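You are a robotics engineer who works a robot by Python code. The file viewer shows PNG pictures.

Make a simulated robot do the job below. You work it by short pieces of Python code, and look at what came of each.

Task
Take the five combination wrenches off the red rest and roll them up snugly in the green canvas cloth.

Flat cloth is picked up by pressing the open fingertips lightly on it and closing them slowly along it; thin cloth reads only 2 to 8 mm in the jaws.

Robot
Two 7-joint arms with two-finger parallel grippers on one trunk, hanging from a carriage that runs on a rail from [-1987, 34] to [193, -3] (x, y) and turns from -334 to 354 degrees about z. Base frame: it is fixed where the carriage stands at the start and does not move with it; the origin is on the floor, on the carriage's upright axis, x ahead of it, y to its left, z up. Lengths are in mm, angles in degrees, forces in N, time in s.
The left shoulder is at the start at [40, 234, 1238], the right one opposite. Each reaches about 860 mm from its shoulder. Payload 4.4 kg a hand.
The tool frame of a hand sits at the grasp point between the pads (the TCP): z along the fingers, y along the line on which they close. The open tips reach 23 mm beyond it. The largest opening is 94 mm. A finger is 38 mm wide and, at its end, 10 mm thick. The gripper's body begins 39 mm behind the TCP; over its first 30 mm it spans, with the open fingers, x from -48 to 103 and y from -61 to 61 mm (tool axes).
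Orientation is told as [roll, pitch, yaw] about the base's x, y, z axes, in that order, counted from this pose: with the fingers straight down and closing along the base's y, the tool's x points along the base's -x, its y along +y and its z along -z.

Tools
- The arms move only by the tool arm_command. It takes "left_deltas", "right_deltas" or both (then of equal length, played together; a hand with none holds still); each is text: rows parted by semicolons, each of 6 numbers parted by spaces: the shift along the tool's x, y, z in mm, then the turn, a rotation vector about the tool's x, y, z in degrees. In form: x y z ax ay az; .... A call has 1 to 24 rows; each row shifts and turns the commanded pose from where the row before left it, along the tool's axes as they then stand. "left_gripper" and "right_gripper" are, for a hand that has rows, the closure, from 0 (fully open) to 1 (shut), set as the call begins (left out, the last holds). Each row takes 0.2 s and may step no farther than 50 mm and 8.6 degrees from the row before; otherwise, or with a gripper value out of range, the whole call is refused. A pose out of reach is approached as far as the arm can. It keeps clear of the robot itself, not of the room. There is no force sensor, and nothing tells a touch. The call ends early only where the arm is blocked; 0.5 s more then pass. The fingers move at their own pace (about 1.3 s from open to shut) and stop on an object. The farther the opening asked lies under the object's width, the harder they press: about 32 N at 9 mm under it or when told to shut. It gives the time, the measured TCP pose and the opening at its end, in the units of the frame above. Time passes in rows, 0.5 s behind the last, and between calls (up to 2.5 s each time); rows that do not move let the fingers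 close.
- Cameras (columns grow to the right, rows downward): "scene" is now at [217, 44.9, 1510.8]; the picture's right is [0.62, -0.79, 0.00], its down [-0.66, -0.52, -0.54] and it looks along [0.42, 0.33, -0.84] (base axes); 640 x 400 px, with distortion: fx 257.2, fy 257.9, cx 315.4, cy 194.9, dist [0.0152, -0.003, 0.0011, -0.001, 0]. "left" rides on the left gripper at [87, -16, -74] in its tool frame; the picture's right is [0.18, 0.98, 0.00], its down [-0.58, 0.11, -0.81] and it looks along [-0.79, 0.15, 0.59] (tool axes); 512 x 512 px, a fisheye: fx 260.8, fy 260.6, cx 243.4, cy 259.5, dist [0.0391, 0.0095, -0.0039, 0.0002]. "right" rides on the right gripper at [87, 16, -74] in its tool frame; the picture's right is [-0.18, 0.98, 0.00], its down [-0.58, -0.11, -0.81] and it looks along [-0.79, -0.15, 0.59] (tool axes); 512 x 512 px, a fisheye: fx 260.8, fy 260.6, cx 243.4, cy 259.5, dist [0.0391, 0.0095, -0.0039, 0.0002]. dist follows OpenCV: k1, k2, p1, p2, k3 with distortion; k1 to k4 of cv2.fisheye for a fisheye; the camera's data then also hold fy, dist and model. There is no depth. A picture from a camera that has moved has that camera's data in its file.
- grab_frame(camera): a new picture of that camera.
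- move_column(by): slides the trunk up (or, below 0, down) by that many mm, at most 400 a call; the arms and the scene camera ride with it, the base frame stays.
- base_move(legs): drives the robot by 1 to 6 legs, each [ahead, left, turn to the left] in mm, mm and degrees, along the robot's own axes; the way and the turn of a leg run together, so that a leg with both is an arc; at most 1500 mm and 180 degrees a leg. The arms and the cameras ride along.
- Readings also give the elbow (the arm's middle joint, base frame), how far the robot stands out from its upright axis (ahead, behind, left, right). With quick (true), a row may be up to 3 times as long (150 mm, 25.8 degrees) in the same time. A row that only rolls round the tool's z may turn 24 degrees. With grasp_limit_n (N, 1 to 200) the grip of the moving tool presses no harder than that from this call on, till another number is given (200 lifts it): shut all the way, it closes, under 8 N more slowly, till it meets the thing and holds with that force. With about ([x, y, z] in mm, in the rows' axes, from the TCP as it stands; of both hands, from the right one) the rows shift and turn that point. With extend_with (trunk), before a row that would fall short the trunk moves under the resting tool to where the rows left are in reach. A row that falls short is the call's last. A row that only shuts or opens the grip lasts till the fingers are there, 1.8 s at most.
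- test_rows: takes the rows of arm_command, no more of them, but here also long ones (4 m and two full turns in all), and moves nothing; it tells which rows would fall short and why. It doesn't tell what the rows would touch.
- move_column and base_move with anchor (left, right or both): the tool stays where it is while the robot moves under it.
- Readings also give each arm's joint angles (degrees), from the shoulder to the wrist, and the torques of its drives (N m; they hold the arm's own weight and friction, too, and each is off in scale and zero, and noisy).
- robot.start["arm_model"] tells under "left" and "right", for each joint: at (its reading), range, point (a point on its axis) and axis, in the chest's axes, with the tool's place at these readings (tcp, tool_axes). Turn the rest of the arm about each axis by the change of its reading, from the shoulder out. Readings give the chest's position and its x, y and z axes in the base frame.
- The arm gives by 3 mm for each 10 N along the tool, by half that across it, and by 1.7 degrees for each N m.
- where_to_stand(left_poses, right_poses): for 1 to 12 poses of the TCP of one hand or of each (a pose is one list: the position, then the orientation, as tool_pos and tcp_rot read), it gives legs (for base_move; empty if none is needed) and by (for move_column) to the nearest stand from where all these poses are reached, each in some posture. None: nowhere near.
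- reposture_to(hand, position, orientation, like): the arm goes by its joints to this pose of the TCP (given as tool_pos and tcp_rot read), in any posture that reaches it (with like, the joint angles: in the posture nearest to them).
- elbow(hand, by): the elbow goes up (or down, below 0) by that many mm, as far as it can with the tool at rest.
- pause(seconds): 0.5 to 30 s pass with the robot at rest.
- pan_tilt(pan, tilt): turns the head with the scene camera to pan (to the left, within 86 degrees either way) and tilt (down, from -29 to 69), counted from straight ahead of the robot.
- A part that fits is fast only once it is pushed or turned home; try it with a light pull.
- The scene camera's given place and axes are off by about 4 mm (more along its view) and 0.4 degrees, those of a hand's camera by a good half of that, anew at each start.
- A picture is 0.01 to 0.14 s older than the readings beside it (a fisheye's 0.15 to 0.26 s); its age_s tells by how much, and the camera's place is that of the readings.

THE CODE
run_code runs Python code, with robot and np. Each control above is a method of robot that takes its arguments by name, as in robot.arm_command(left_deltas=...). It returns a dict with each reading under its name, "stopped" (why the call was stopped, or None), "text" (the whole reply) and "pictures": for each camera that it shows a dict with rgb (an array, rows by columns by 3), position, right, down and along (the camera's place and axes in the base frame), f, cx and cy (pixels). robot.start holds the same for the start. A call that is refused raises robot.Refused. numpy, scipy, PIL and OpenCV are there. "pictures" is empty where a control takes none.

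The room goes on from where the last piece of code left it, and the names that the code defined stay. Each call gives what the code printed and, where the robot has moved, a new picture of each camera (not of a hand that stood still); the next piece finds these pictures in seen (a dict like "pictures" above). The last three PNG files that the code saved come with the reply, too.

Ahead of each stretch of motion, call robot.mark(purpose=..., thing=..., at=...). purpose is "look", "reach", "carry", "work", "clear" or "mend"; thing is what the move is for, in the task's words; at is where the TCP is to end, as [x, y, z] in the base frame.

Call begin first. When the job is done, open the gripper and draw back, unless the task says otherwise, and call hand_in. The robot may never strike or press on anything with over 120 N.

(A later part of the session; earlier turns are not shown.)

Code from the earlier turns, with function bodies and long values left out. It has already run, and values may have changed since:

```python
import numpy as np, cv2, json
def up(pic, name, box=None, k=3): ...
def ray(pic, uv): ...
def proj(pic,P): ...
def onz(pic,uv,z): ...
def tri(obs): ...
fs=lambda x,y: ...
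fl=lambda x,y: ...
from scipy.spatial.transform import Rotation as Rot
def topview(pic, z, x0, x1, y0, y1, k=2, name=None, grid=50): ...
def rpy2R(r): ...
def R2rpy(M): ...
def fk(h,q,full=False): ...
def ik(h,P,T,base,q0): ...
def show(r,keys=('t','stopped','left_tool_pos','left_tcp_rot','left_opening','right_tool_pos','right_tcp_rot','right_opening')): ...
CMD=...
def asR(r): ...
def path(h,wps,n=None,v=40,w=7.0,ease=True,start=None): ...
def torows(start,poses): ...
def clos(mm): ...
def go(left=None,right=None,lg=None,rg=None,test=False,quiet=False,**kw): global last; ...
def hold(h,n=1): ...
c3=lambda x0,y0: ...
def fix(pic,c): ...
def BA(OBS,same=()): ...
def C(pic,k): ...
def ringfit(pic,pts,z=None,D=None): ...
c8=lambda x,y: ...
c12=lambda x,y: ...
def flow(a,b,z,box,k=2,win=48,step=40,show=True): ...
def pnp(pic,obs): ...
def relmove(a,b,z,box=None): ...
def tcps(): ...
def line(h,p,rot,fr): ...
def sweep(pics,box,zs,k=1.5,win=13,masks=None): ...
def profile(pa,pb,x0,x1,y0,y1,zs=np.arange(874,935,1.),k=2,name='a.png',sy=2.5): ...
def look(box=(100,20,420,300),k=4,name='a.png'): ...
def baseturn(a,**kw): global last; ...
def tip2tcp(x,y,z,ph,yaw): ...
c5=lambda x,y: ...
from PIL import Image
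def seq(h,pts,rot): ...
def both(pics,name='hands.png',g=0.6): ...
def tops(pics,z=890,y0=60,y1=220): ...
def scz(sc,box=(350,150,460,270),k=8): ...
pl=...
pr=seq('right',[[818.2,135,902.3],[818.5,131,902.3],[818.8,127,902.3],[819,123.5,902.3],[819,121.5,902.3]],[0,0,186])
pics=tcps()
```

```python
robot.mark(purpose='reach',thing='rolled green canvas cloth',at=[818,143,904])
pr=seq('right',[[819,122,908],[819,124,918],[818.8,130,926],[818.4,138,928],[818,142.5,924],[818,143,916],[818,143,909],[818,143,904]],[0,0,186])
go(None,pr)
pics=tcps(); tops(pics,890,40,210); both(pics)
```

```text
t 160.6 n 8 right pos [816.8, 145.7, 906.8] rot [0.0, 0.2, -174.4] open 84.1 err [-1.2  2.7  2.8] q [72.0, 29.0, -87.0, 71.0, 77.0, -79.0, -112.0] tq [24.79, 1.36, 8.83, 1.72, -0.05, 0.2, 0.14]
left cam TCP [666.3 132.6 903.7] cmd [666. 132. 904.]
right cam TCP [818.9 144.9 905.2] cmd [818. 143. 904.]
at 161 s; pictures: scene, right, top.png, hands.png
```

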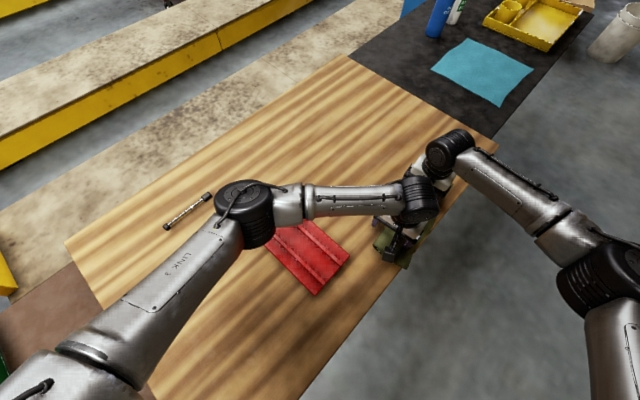

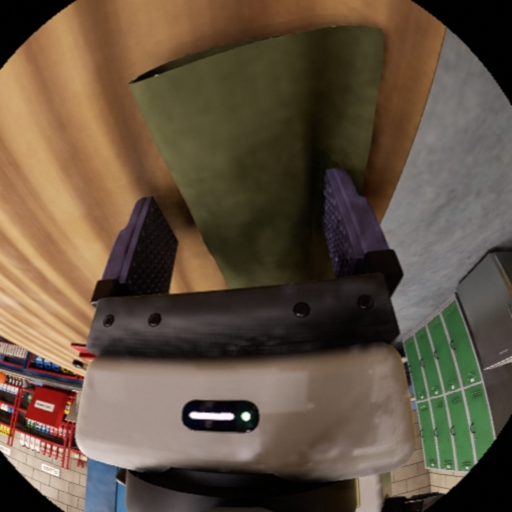

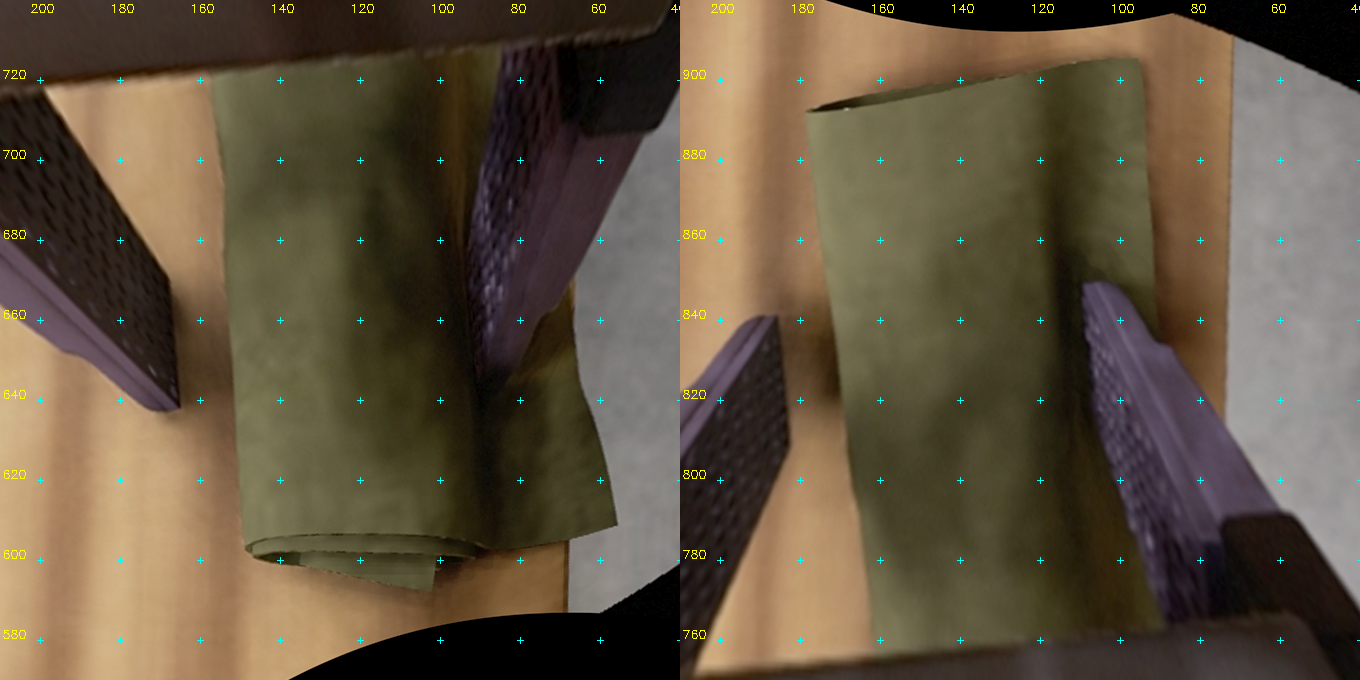

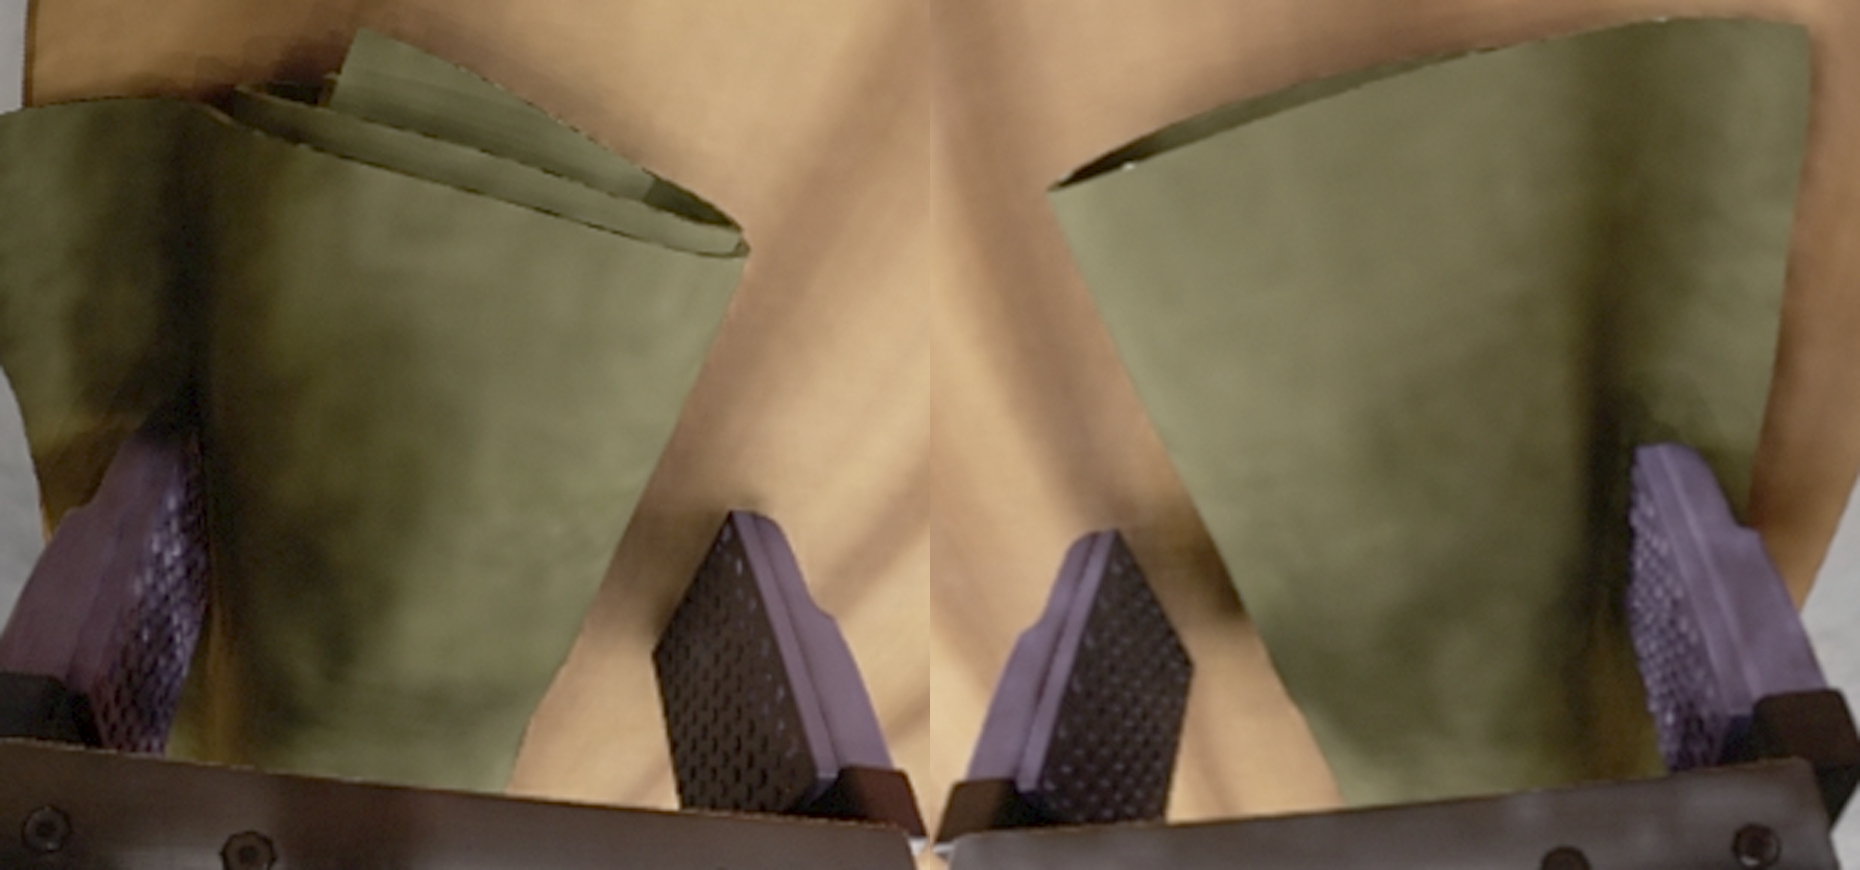

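```python
robot.mark(purpose='reach',thing='rolled green canvas cloth',at=[666.5,123,906])
fr=[0.1,0.4,0.8,1,1,1,1]
go(line('left',[666.6,123,906],[0,0,5],fr),line('right',[818.8,134,904.8],[0,0,186],fr),lg=clos(25),rg=clos(25),grasp_limit_n=16)
pics=tcps(); tops(pics,890,40,210); both(pics)
```

```text
t 164.6 n 7 left pos [668.7, 123.5, 906.1] rot [0.1, 0.0, 4.6] open 34.6 err [2.1 0.5 0.1] q [64.0, -5.0, -84.0, 73.0, 63.0, -90.0, 50.0] tq [19.37, -5.62, 6.8, 2.83, 0.36, -0.47, 0.21]
t 164.6 n 7 right pos [818.7, 137.1, 904.9] rot [-0.4, 0.0, -173.8] open 35.1 err [-0.1  3.1  0.1] q [72.0, 30.0, -87.0, 73.0, 77.0, -79.0, -113.0] tq [24.22, 3.32, 8.69, 0.62, -0.43, 0.11, 0.18]
left cam TCP [666.9 123.2 905.4] cmd [666.6 123.  906. ]
right cam TCP [817.5 135.8 907.2] cmd [818.8 134.  904.8]
at 165 s; pictures: scene, right, left, top.png, hands.png
```

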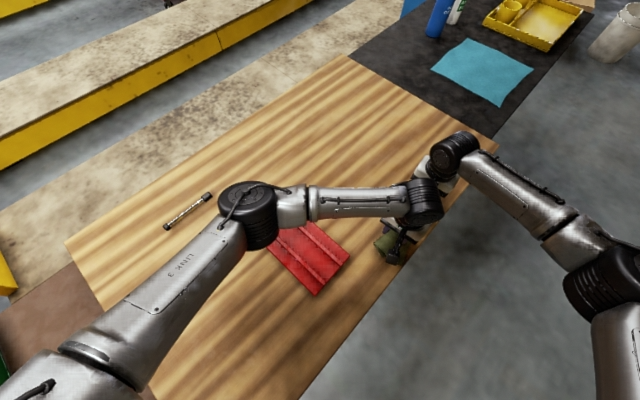

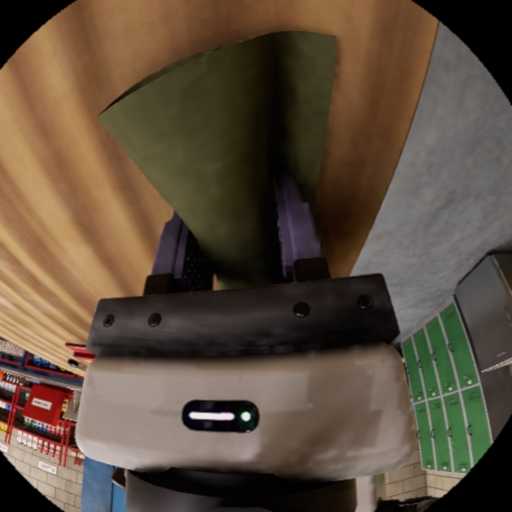

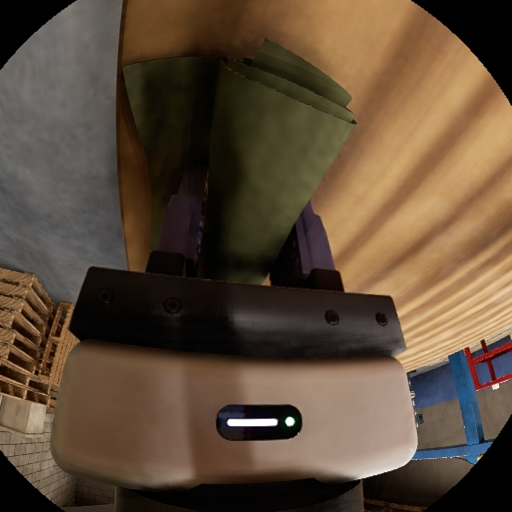

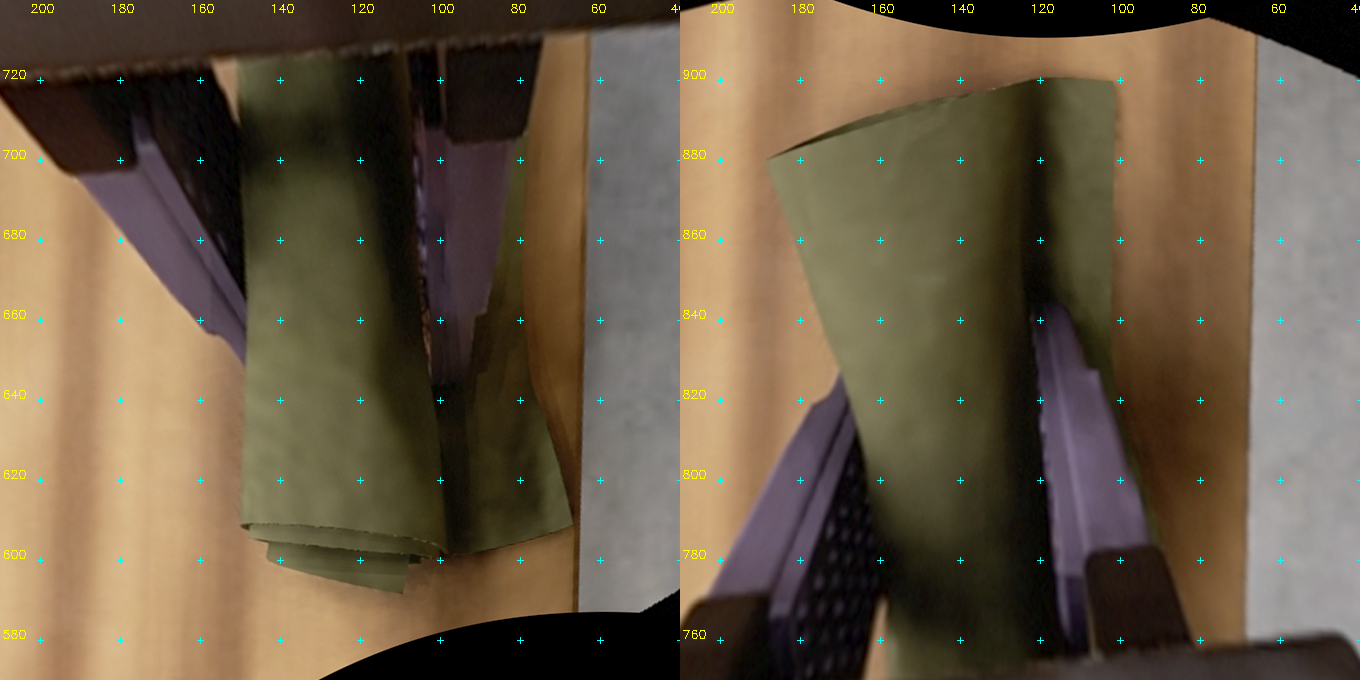

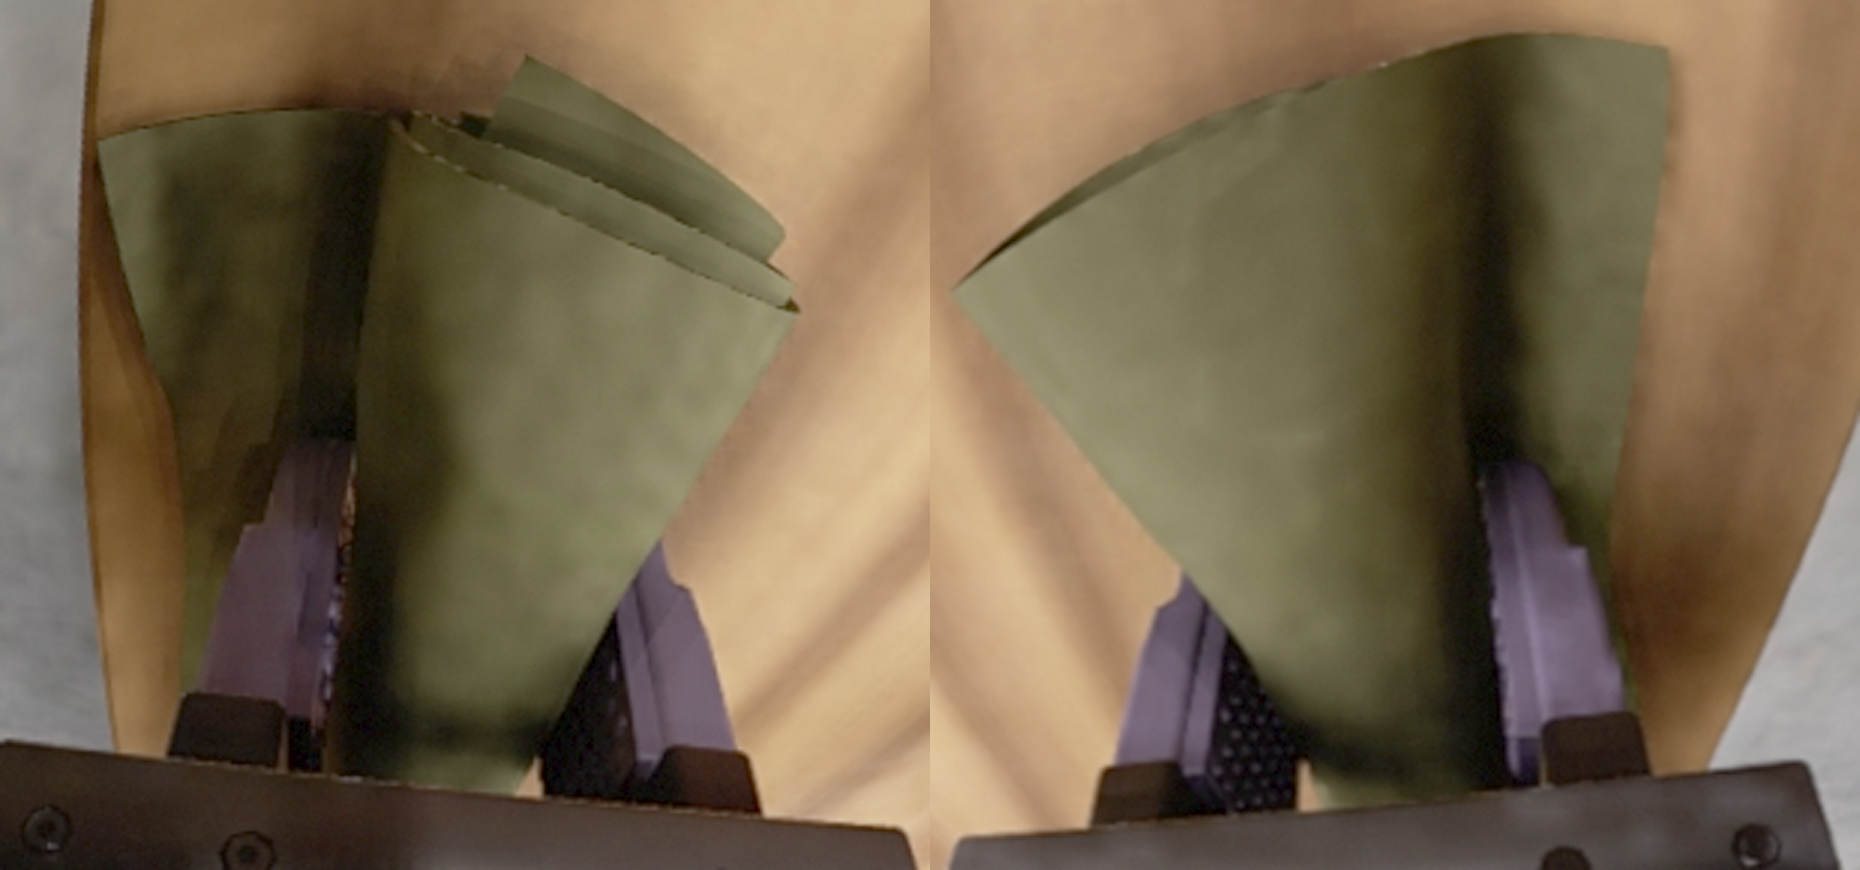

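```python
G={h:(CMD[h][0].copy(),CMD[h][1].copy()) for h in CMD}
M0=(G['left'][0]+G['right'][0])/2
def rig(h,th,y,z,dpsi=-4.0,x=None):
    ax=np.array([np.cos(np.radians(4.9)),np.sin(np.radians(4.9)),0])
    Q=Rot.from_euler('z',dpsi,degrees=True).as_matrix()@Rot.from_rotvec(ax*np.radians(th)).as_matrix()
    M=np.array([M0[0] if x is None else x,y,z-0.6])
    return (M+Q@(G[h][0]-M0),Q@G[h][1])
print(M0)
wp=[(2,134,922,0),(20,185,944,-2),(42,235,946,-4)]
P={h:path(h,[rig(h,*w) for w in wp],n=12) for h in G}
wp2=[(42,222,928,-4),(42,195,919.5,-4),(20,194,913.8,-4),(0,196,906,-4)]
P2={h:path(h,[rig(h,*w) for w in wp2],n=12,start=P[h][-1]) for h in G}
print(len(P['left']),len(P['right']),len(P2['left']),len(P2['right']))
go((P['left']+P2['left'])[:24],(P['right']+P2['right'])[:24],test=True)
print(P['left'][-1][0],P['left'][-1][1][:,2],P['right'][-1][0],P['right'][-1][1][:,2])
```

```text
[742.70021209 128.49970978 905.39965229]
12 12 12 12
24 every row is in reach
[666.41251034 234.15828677 946.5286972 ] [-0.01051025  0.66904806 -0.74314483] [818.98791384 235.84171323 944.2713028 ] [-0.01051809  0.66904636 -0.74314624]
at 165 s; pictures: scene
```

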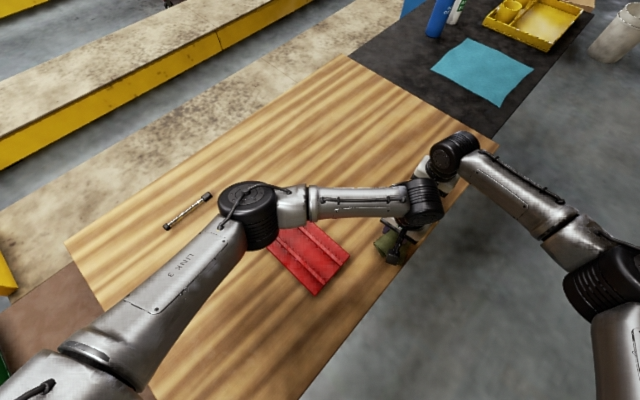

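```python
robot.mark(purpose='carry',thing='rolled green canvas cloth',at=[666,195,906])
go(P['left'],P['right'])
pics=tcps(); both(pics)
sc=robot.grab_frame(camera='scene')['pictures']['scene']; scz(sc,(320,140,450,270),7)
```

```text
t 167.5 n 12 left pos [667.7, 232.3, 945.2] rot [42.1, 0.0, 1.0] open 25.1 err [ 1.3 -1.9 -1.3] q [81.0, -6.0, -108.0, 73.0, 61.0, -105.0, 52.0] tq [21.33, -2.02, 7.79, -1.01, -0.5, -0.81, 0.1]
t 167.5 n 12 right pos [818.9, 237.2, 945.0] rot [-42.2, 0.8, -178.5] open 24.9 err [-0.1  1.4  0.7] q [63.0, 30.0, -72.0, 74.0, 85.0, -48.0, -118.0] tq [23.85, 3.1, 8.94, 2.89, 0.27, 0.77, 0.12]
left cam TCP [666.4 231.4 946.8] cmd [666.4 234.2 946.5]
right cam TCP [817.8 237.5 946.3] cmd [819.  235.8 944.3]
at 168 s; pictures: scene, right, left, hands.png, scene.png
```

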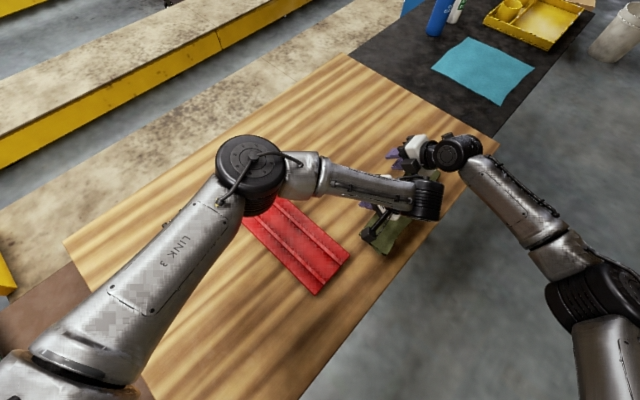

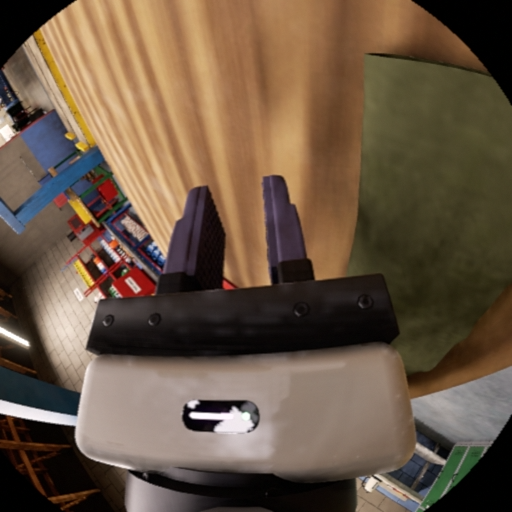

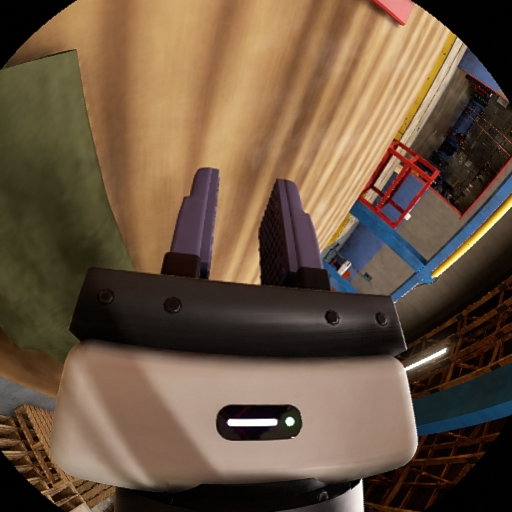

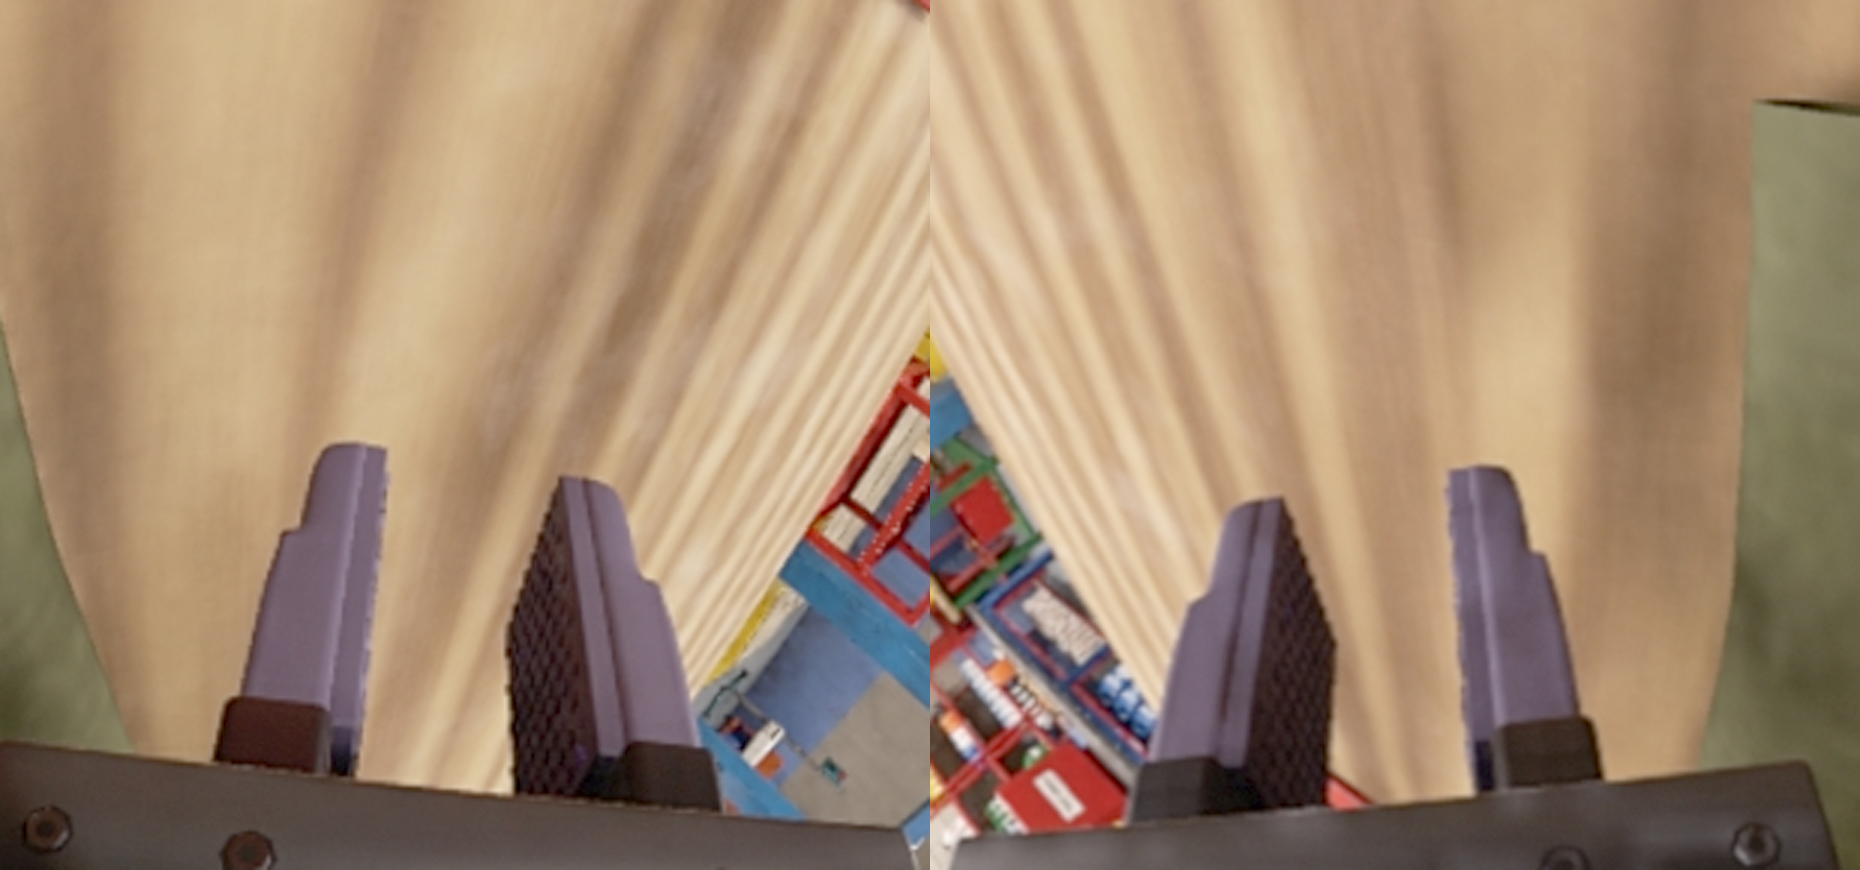

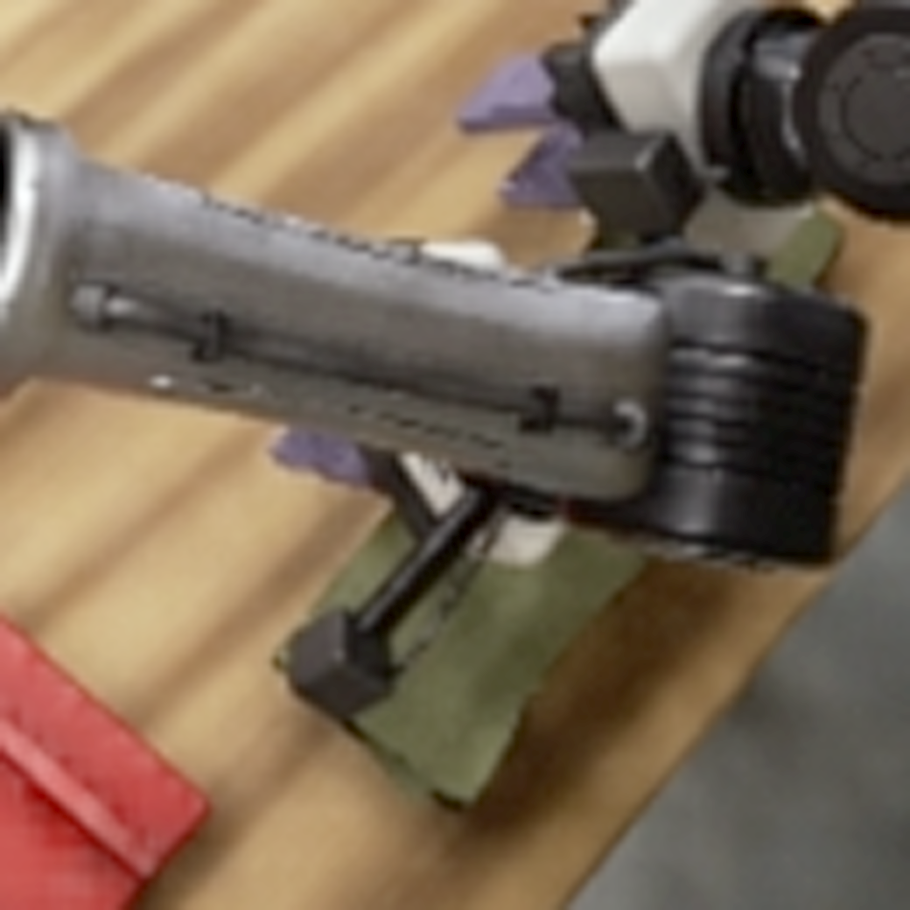

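```python
a=cv2.resize(pics['left']['rgb'][20:420,0:200],None,fx=2.5,fy=2.5,interpolation=cv2.INTER_CUBIC)
b=cv2.resize(pics['right']['rgb'][20:420,312:512],None,fx=2.5,fy=2.5,interpolation=cv2.INTER_CUBIC)
Image.fromarray((255*(np.concatenate([a,b],1)/255.)**0.6).astype(np.uint8)).save('hands.png')
tops(pics,890,70,240)
S=C(sc,'S')
im=topview(S,890,560,930,40,260,3,grid=20)
Image.fromarray((255*(im/255.)**0.7).astype(np.uint8)).save('scene.png')
print(C(pics['left'],'L')['position'],C(pics['right'],'R')['position'])
```

```text
[582.22518886 169.74506915 991.02293872] [909.33915945 178.05919882 992.3087382 ]
at 168 s; pictures: hands.png, top.png, scene.png
```

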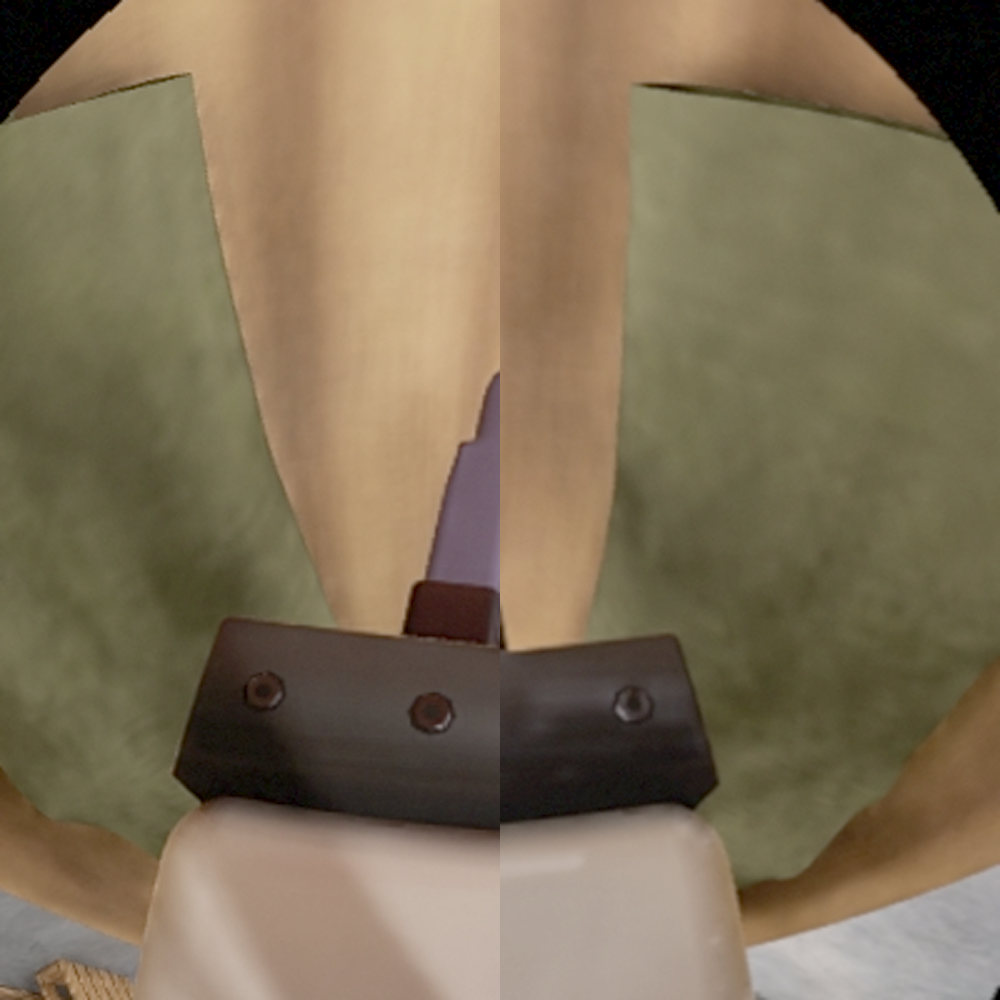

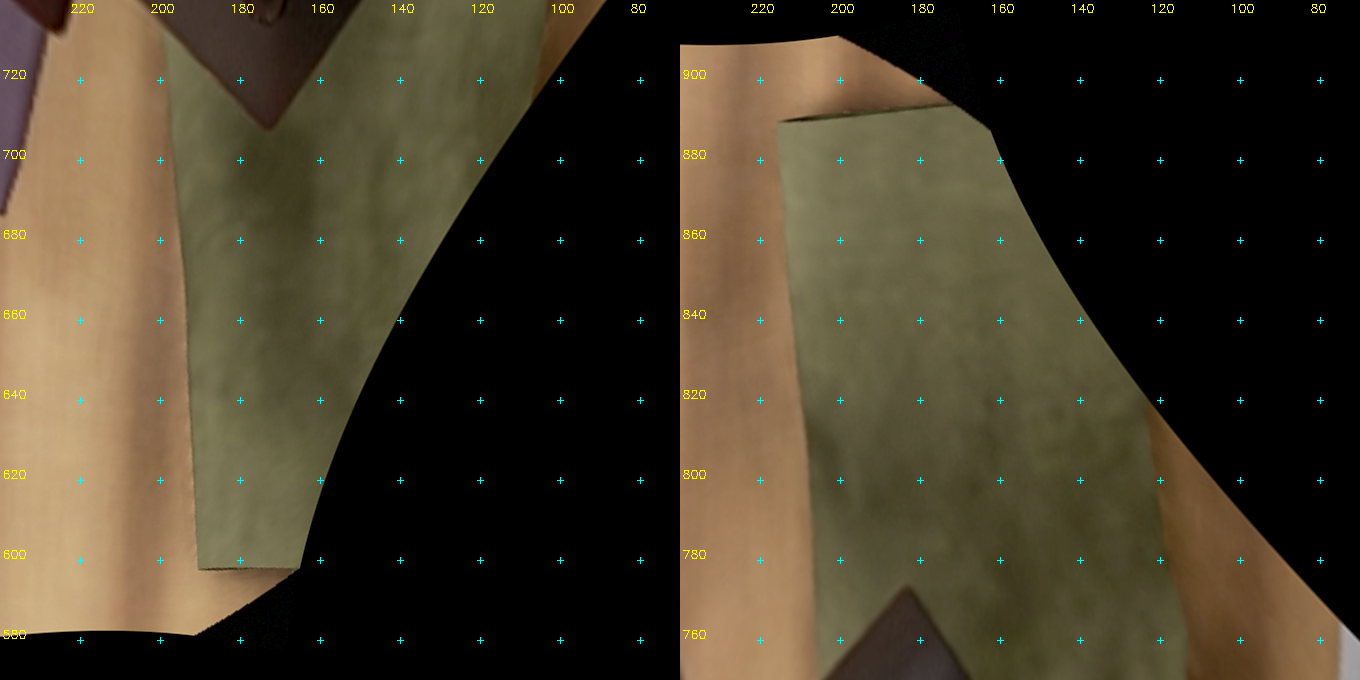

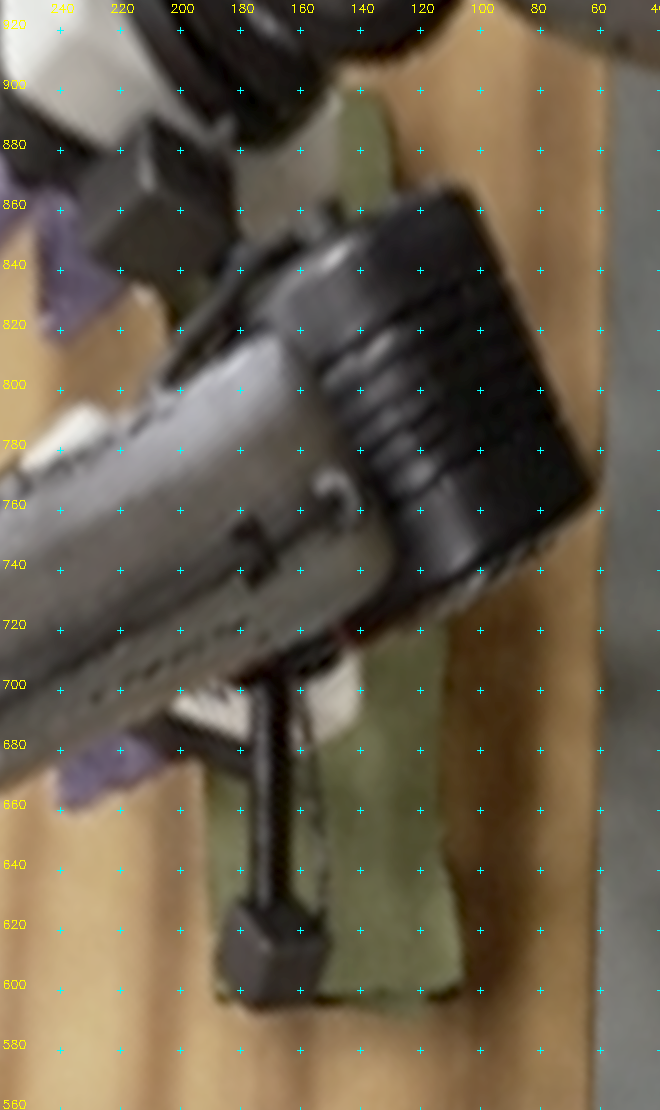

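```python
robot.mark(purpose='mend',thing='rolled green canvas cloth',at=[662,262,922])
pl=path('left',[([664,255,944],Rot.from_euler('x',18,degrees=True).as_matrix()@rpy2R([0,0,3])),([661,264,922],[0,0,4])],n=9)
pr=path('right',[([816,265,943],Rot.from_euler('x',18,degrees=True).as_matrix()@rpy2R([0,0,184])),([813,276,921],[0,0,185])],n=9)
go(pl,pr,test=True)
go(pl,pr,lg=clos(84),rg=clos(84),grasp_limit_n=200)
old=pics
pics=tcps()
sc=robot.grab_frame(camera='scene')['pictures']['scene']; scz(sc,(340,140,460,265),8)
S=C(sc,'S')
im=topview(S,895,560,930,40,260,3,grid=20)
Image.fromarray((255*(im/255.)**0.7).astype(np.uint8)).save('top2.png')
tops(pics,895,90,260)
```

```text
9 every row is in reach
t 169.8 n 9 left pos [661.0, 264.3, 922.1] rot [0.0, 0.2, 3.9] open 83.5 err [-0.   0.3  0.1] q [73.0, 11.0, -90.0, 78.0, 74.0, -84.0, 41.0] tq [22.59, -2.16, 8.34, 0.77, -0.14, -0.27, 0.22]
t 169.8 n 9 right pos [812.5, 279.1, 922.4] rot [0.0, -0.1, -175.3] open 83.7 err [-0.5  3.1  1.4] q [76.0, 5.0, -87.0, 39.0, 79.0, -80.0, -119.0] tq [27.63, -0.62, 6.12, 0.96, 0.11, 0.13, 0.09]
left cam TCP [659.3 263.9 922.5] cmd [661. 264. 922.]
right cam TCP [813.2 276.9 922.9] cmd [813. 276. 921.]
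at 170 s; pictures: scene, right, left, scene.png, top2.png, top.png
```

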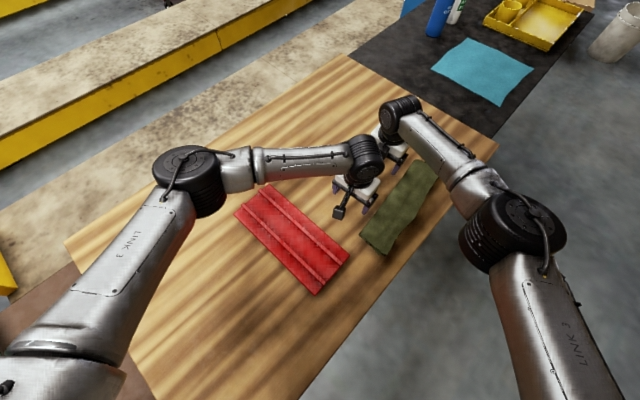

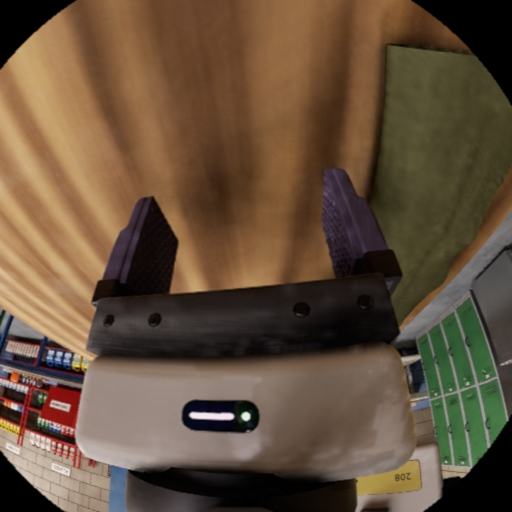

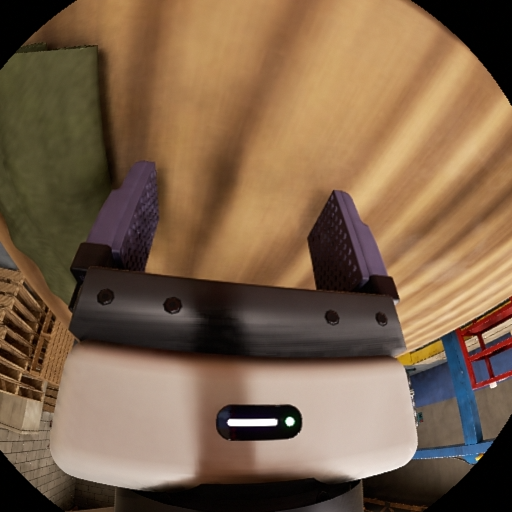

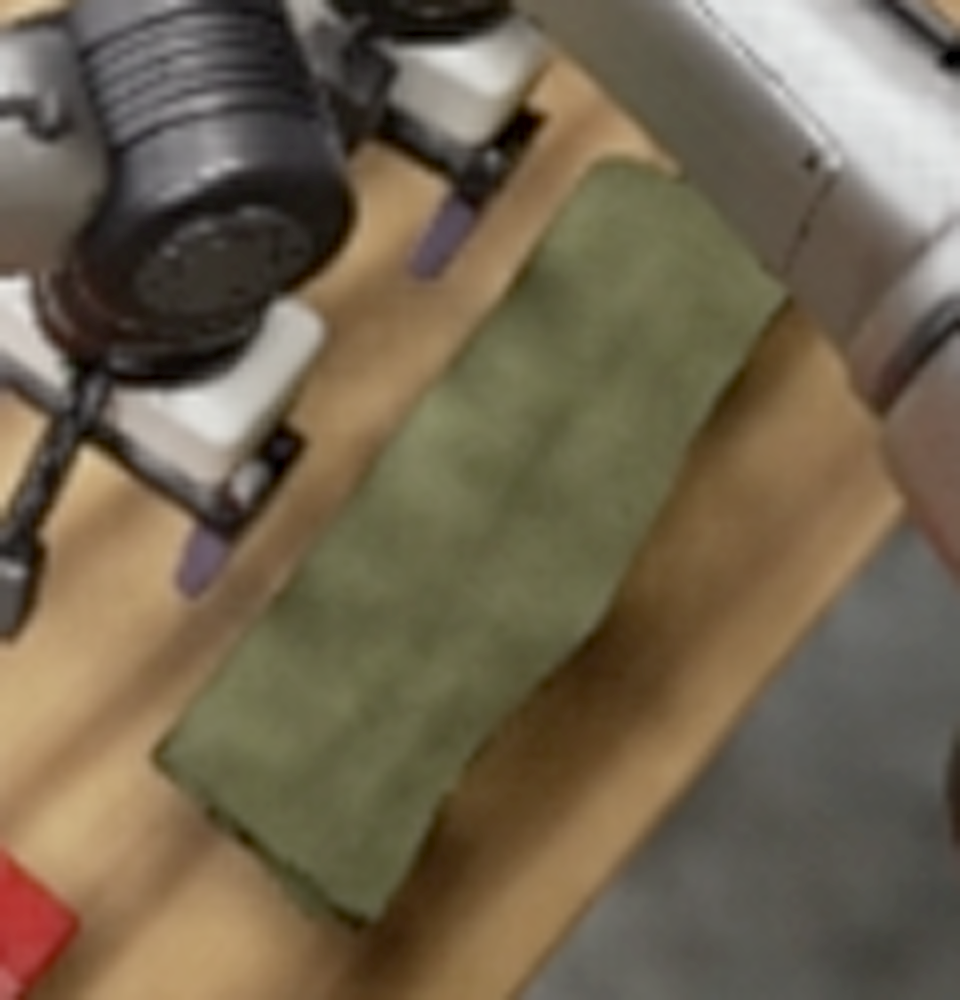

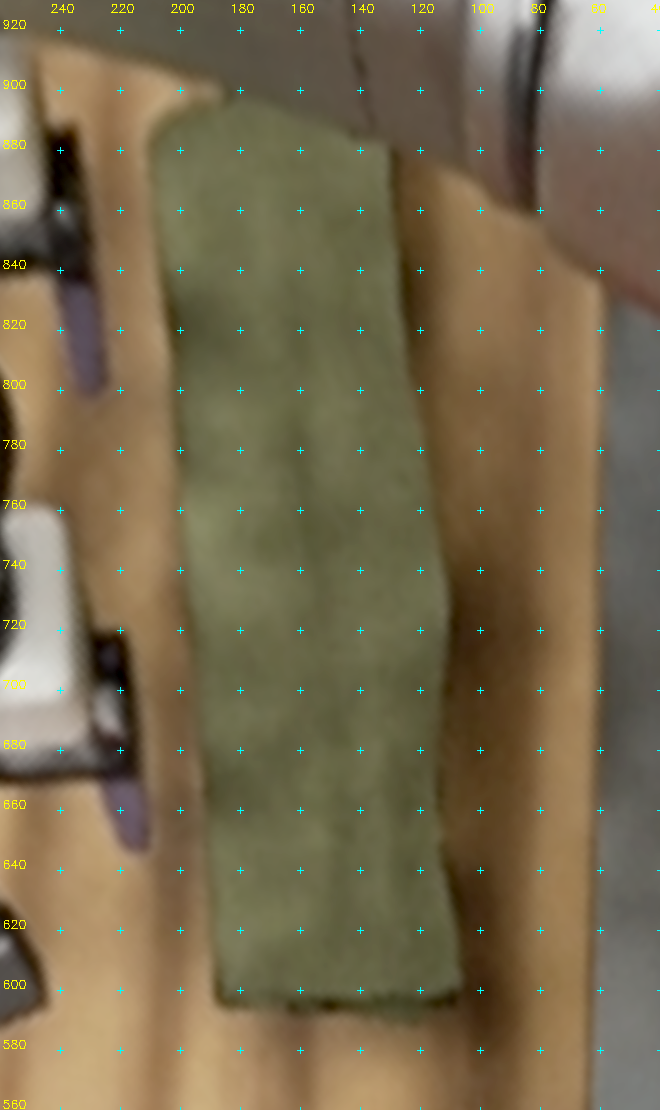

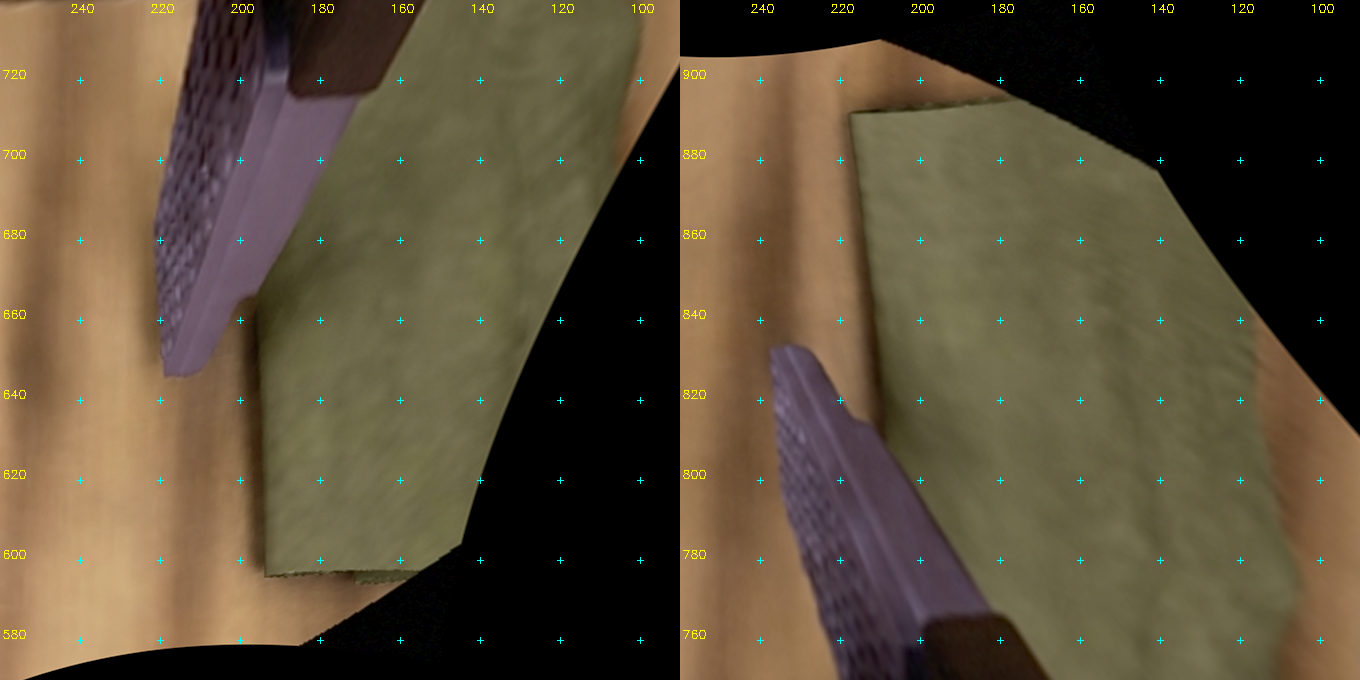

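```python
def sweep(pa,pb,x0,x1,y0,y1,zs=np.arange(880,922,1.0),k=1):
    cs=[]
    for z in zs:
        ims=[]
        for p in (pa,pb):
            g=topview(p,z,x0,x1,y0,y1,2,grid=0).astype(np.float32)
            m=((g[...,1]>g[...,0]*0.95)&(g[...,1]>g[...,2]*1.2)&(g[...,1]>30)).astype(np.float32)
            m=cv2.erode(m,np.ones((3,3)))
            l=np.log(g.sum(-1)+1)
            f=cv2.GaussianBlur(l*m,(0,0),1.5)/(cv2.GaussianBlur(m,(0,0),1.5)+1e-6)-cv2.GaussianBlur(l*m,(0,0),6)/(cv2.GaussianBlur(m,(0,0),6)+1e-6)
            ims.append((f,m))
        m=ims[0][1]*ims[1][1]; a=ims[0][0]*m; b=ims[1][0]*m
        B=lambda v: cv2.GaussianBlur(v,(0,0),sigmaX=6,sigmaY=24)
        cs.append(B(a*b)/np.sqrt(B(a*a)*B(b*b)+1e-12)*(B(m)>0.3))
    cs=np.array(cs); return zs[cs.argmax(0)],cs.max(0)
for h,kk,x0,x1,xs in (('left','L',600,740,(630,664,700)),('right','R',760,900,(790,816,850))):
    Z,Cc=sweep(C(old[h],kk),C(pics[h],kk),x0,x1,100,220)
    for x in xs:
        r=int((x1-x)*2)
        print(h,x,' '.join('%d:%d(%.1f)'%(y,Z[r,int((220-y)*2)],Cc[r,int((220-y)*2)]) for y in range(210,110,-7)))
```

```text
left 630 210:880(0.0) 203:880(0.0) 196:880(0.0) 189:880(0.0) 182:880(0.0) 175:880(0.0) 168:880(0.0) 161:880(0.0) 154:880(0.0) 147:880(0.0) 140:880(0.0) 133:880(0.0) 126:880(0.0) 119:880(0.0) 112:880(0.0)
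left 664 210:880(0.0) 203:880(0.0) 196:880(0.0) 189:880(0.0) 182:880(0.0) 175:880(0.0) 168:880(0.0) 161:880(0.0) 154:880(0.0) 147:880(0.0) 140:880(0.0) 133:880(0.0) 126:880(0.0) 119:880(0.0) 112:880(0.0)
left 700 210:880(0.0) 203:880(0.0) 196:880(0.0) 189:880(0.0) 182:880(0.0) 175:880(0.0) 168:880(0.0) 161:880(0.0) 154:880(0.0) 147:880(0.0) 140:880(0.0) 133:880(0.0) 126:880(0.0) 119:880(0.0) 112:880(0.0)
right 790 210:880(0.0) 203:880(0.0) 196:880(0.0) 189:880(0.0) 182:880(0.0) 175:880(0.0) 168:880(0.0) 161:880(0.0) 154:880(0.0) 147:880(0.0) 140:880(0.0) 133:880(0.0) 126:880(0.0) 119:880(0.0) 112:880(0.0)
right 816 210:880(0.0) 203:880(0.0) 196:880(0.0) 189:880(0.0) 182:880(0.0) 175:880(0.0) 168:880(0.0) 161:880(0.0) 154:880(0.0) 147:880(0.0) 140:880(0.0) 133:880(0.0) 126:880(0.0) 119:880(0.0) 112:880(0.0)
right 850 210:880(0.0) 203:880(0.0) 196:880(0.0) 189:880(0.0) 182:880(0.0) 175:880(0.0) 168:880(0.0) 161:880(0.0) 154:880(0.0) 147:880(0.0) 140:880(0.0) 133:880(0.0) 126:880(0.0) 119:880(0.0) 112:880(0.0)
at 170 s; pictures: none, as the robot has not moved
```

```python
print(pics['left']['rgb'][150,50],pics['left']['rgb'][150,300],pics['right']['rgb'][150,450],pics['right']['rgb'][150,250],old['left']['rgb'][200,50],old['right']['rgb'][150,430])
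def sweep(pa,pb,x0,x1,y0,y1,zs=np.arange(880,922,1.0),k=1):
    cs=[]
    for z in zs:
        ims=[]
        for p in (pa,pb):
            g=topview(p,z,x0,x1,y0,y1,2,grid=0).astype(np.float32)
            gb=cv2.GaussianBlur(g,(0,0),1.0)
            m=((gb[...,1]>gb[...,0]*0.88)&(gb[...,1]>gb[...,2]*1.15)&(gb[...,1]>25)).astype(np.float32)
            m=cv2.erode(m,np.ones((5,5),np.uint8))
            l=np.log(g.sum(-1)+1)
            f=cv2.GaussianBlur(l*m,(0,0),1.5)/(cv2.GaussianBlur(m,(0,0),1.5)+1e-6)-cv2.GaussianBlur(l*m,(0,0),6)/(cv2.GaussianBlur(m,(0,0),6)+1e-6)
            ims.append((f,m))
        m=ims[0][1]*ims[1][1]; a=ims[0][0]*m; b=ims[1][0]*m
        B=lambda v: cv2.GaussianBlur(v.astype(np.float32),(0,0),sigmaX=6,sigmaY=24)
        cs.append(B(a*b)/np.sqrt(B(a*a)*B(b*b)+1e-14)*(B(m)>0.3))
    cs=np.array(cs); return zs[cs.argmax(0)],cs.max(0)
def prof(old,pics,ya=210,yb=110):
  for h,kk,x0,x1,xs in (('left','L',600,740,(630,664,700)),('right','R',760,900,(790,816,850))):
    Z,Cc=sweep(C(old[h],kk),C(pics[h],kk),x0,x1,yb-10,ya+10)
    for x in xs:
        r=int((x1-x)*2)
        print(h,x,' '.join('%d:%d(%.1f)'%(y,Z[r,int((ya+10-y)*2)],Cc[r,int((ya+10-y)*2)]) for y in range(ya,yb,-7)))
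prof(old,pics)
```

```text
[74 69 40] [182 137  88] [67 62 37] [93 62 36] [46 43 23] [74 68 41]
left 630 210:880(0.0) 203:880(0.0) 196:880(-0.0) 189:902(0.6) 182:903(0.6) 175:908(0.5) 168:907(0.4) 161:917(0.4) 154:909(0.4) 147:880(-0.0) 140:880(-0.0) 133:880(-0.0) 126:880(0.0) 119:880(0.0) 112:880(0.0)
left 664 210:880(0.0) 203:880(0.0) 196:880(0.0) 189:899(0.3) 182:911(0.3) 175:910(0.5) 168:907(0.4) 161:914(0.5) 154:912(0.7) 147:912(0.6) 140:912(0.6) 133:880(-0.0) 126:880(0.0) 119:880(0.0) 112:880(0.0)
left 700 210:880(0.0) 203:880(0.0) 196:880(0.0) 189:880(0.0) 182:880(0.0) 175:885(0.1) 168:901(0.5) 161:910(0.4) 154:915(0.6) 147:914(0.3) 140:908(0.4) 133:908(0.4) 126:908(0.7) 119:883(0.7) 112:880(0.0)
right 790 210:880(0.0) 203:880(-0.0) 196:897(0.3) 189:896(0.3) 182:895(0.3) 175:896(0.4) 168:913(0.6) 161:911(0.5) 154:910(0.4) 147:910(0.4) 140:892(0.5) 133:891(0.3) 126:880(0.1) 119:880(0.0) 112:880(0.0)
right 816 210:880(0.0) 203:894(0.5) 196:909(0.4) 189:915(0.3) 182:911(0.3) 175:880(0.3) 168:913(0.4) 161:911(0.5) 154:893(0.4) 147:916(0.4) 140:908(0.3) 133:897(0.3) 126:893(0.0) 119:880(0.0) 112:880(0.0)
right 850 210:880(0.0) 203:908(0.6) 196:908(0.4) 189:909(0.4) 182:909(0.5) 175:909(0.6) 168:908(0.4) 161:907(0.5) 154:890(0.5) 147:891(0.4) 140:880(0.0) 133:880(0.0) 126:880(0.0) 119:880(0.0) 112:880(0.0)
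at 170 s; pictures: none, as the robot has not moved
```

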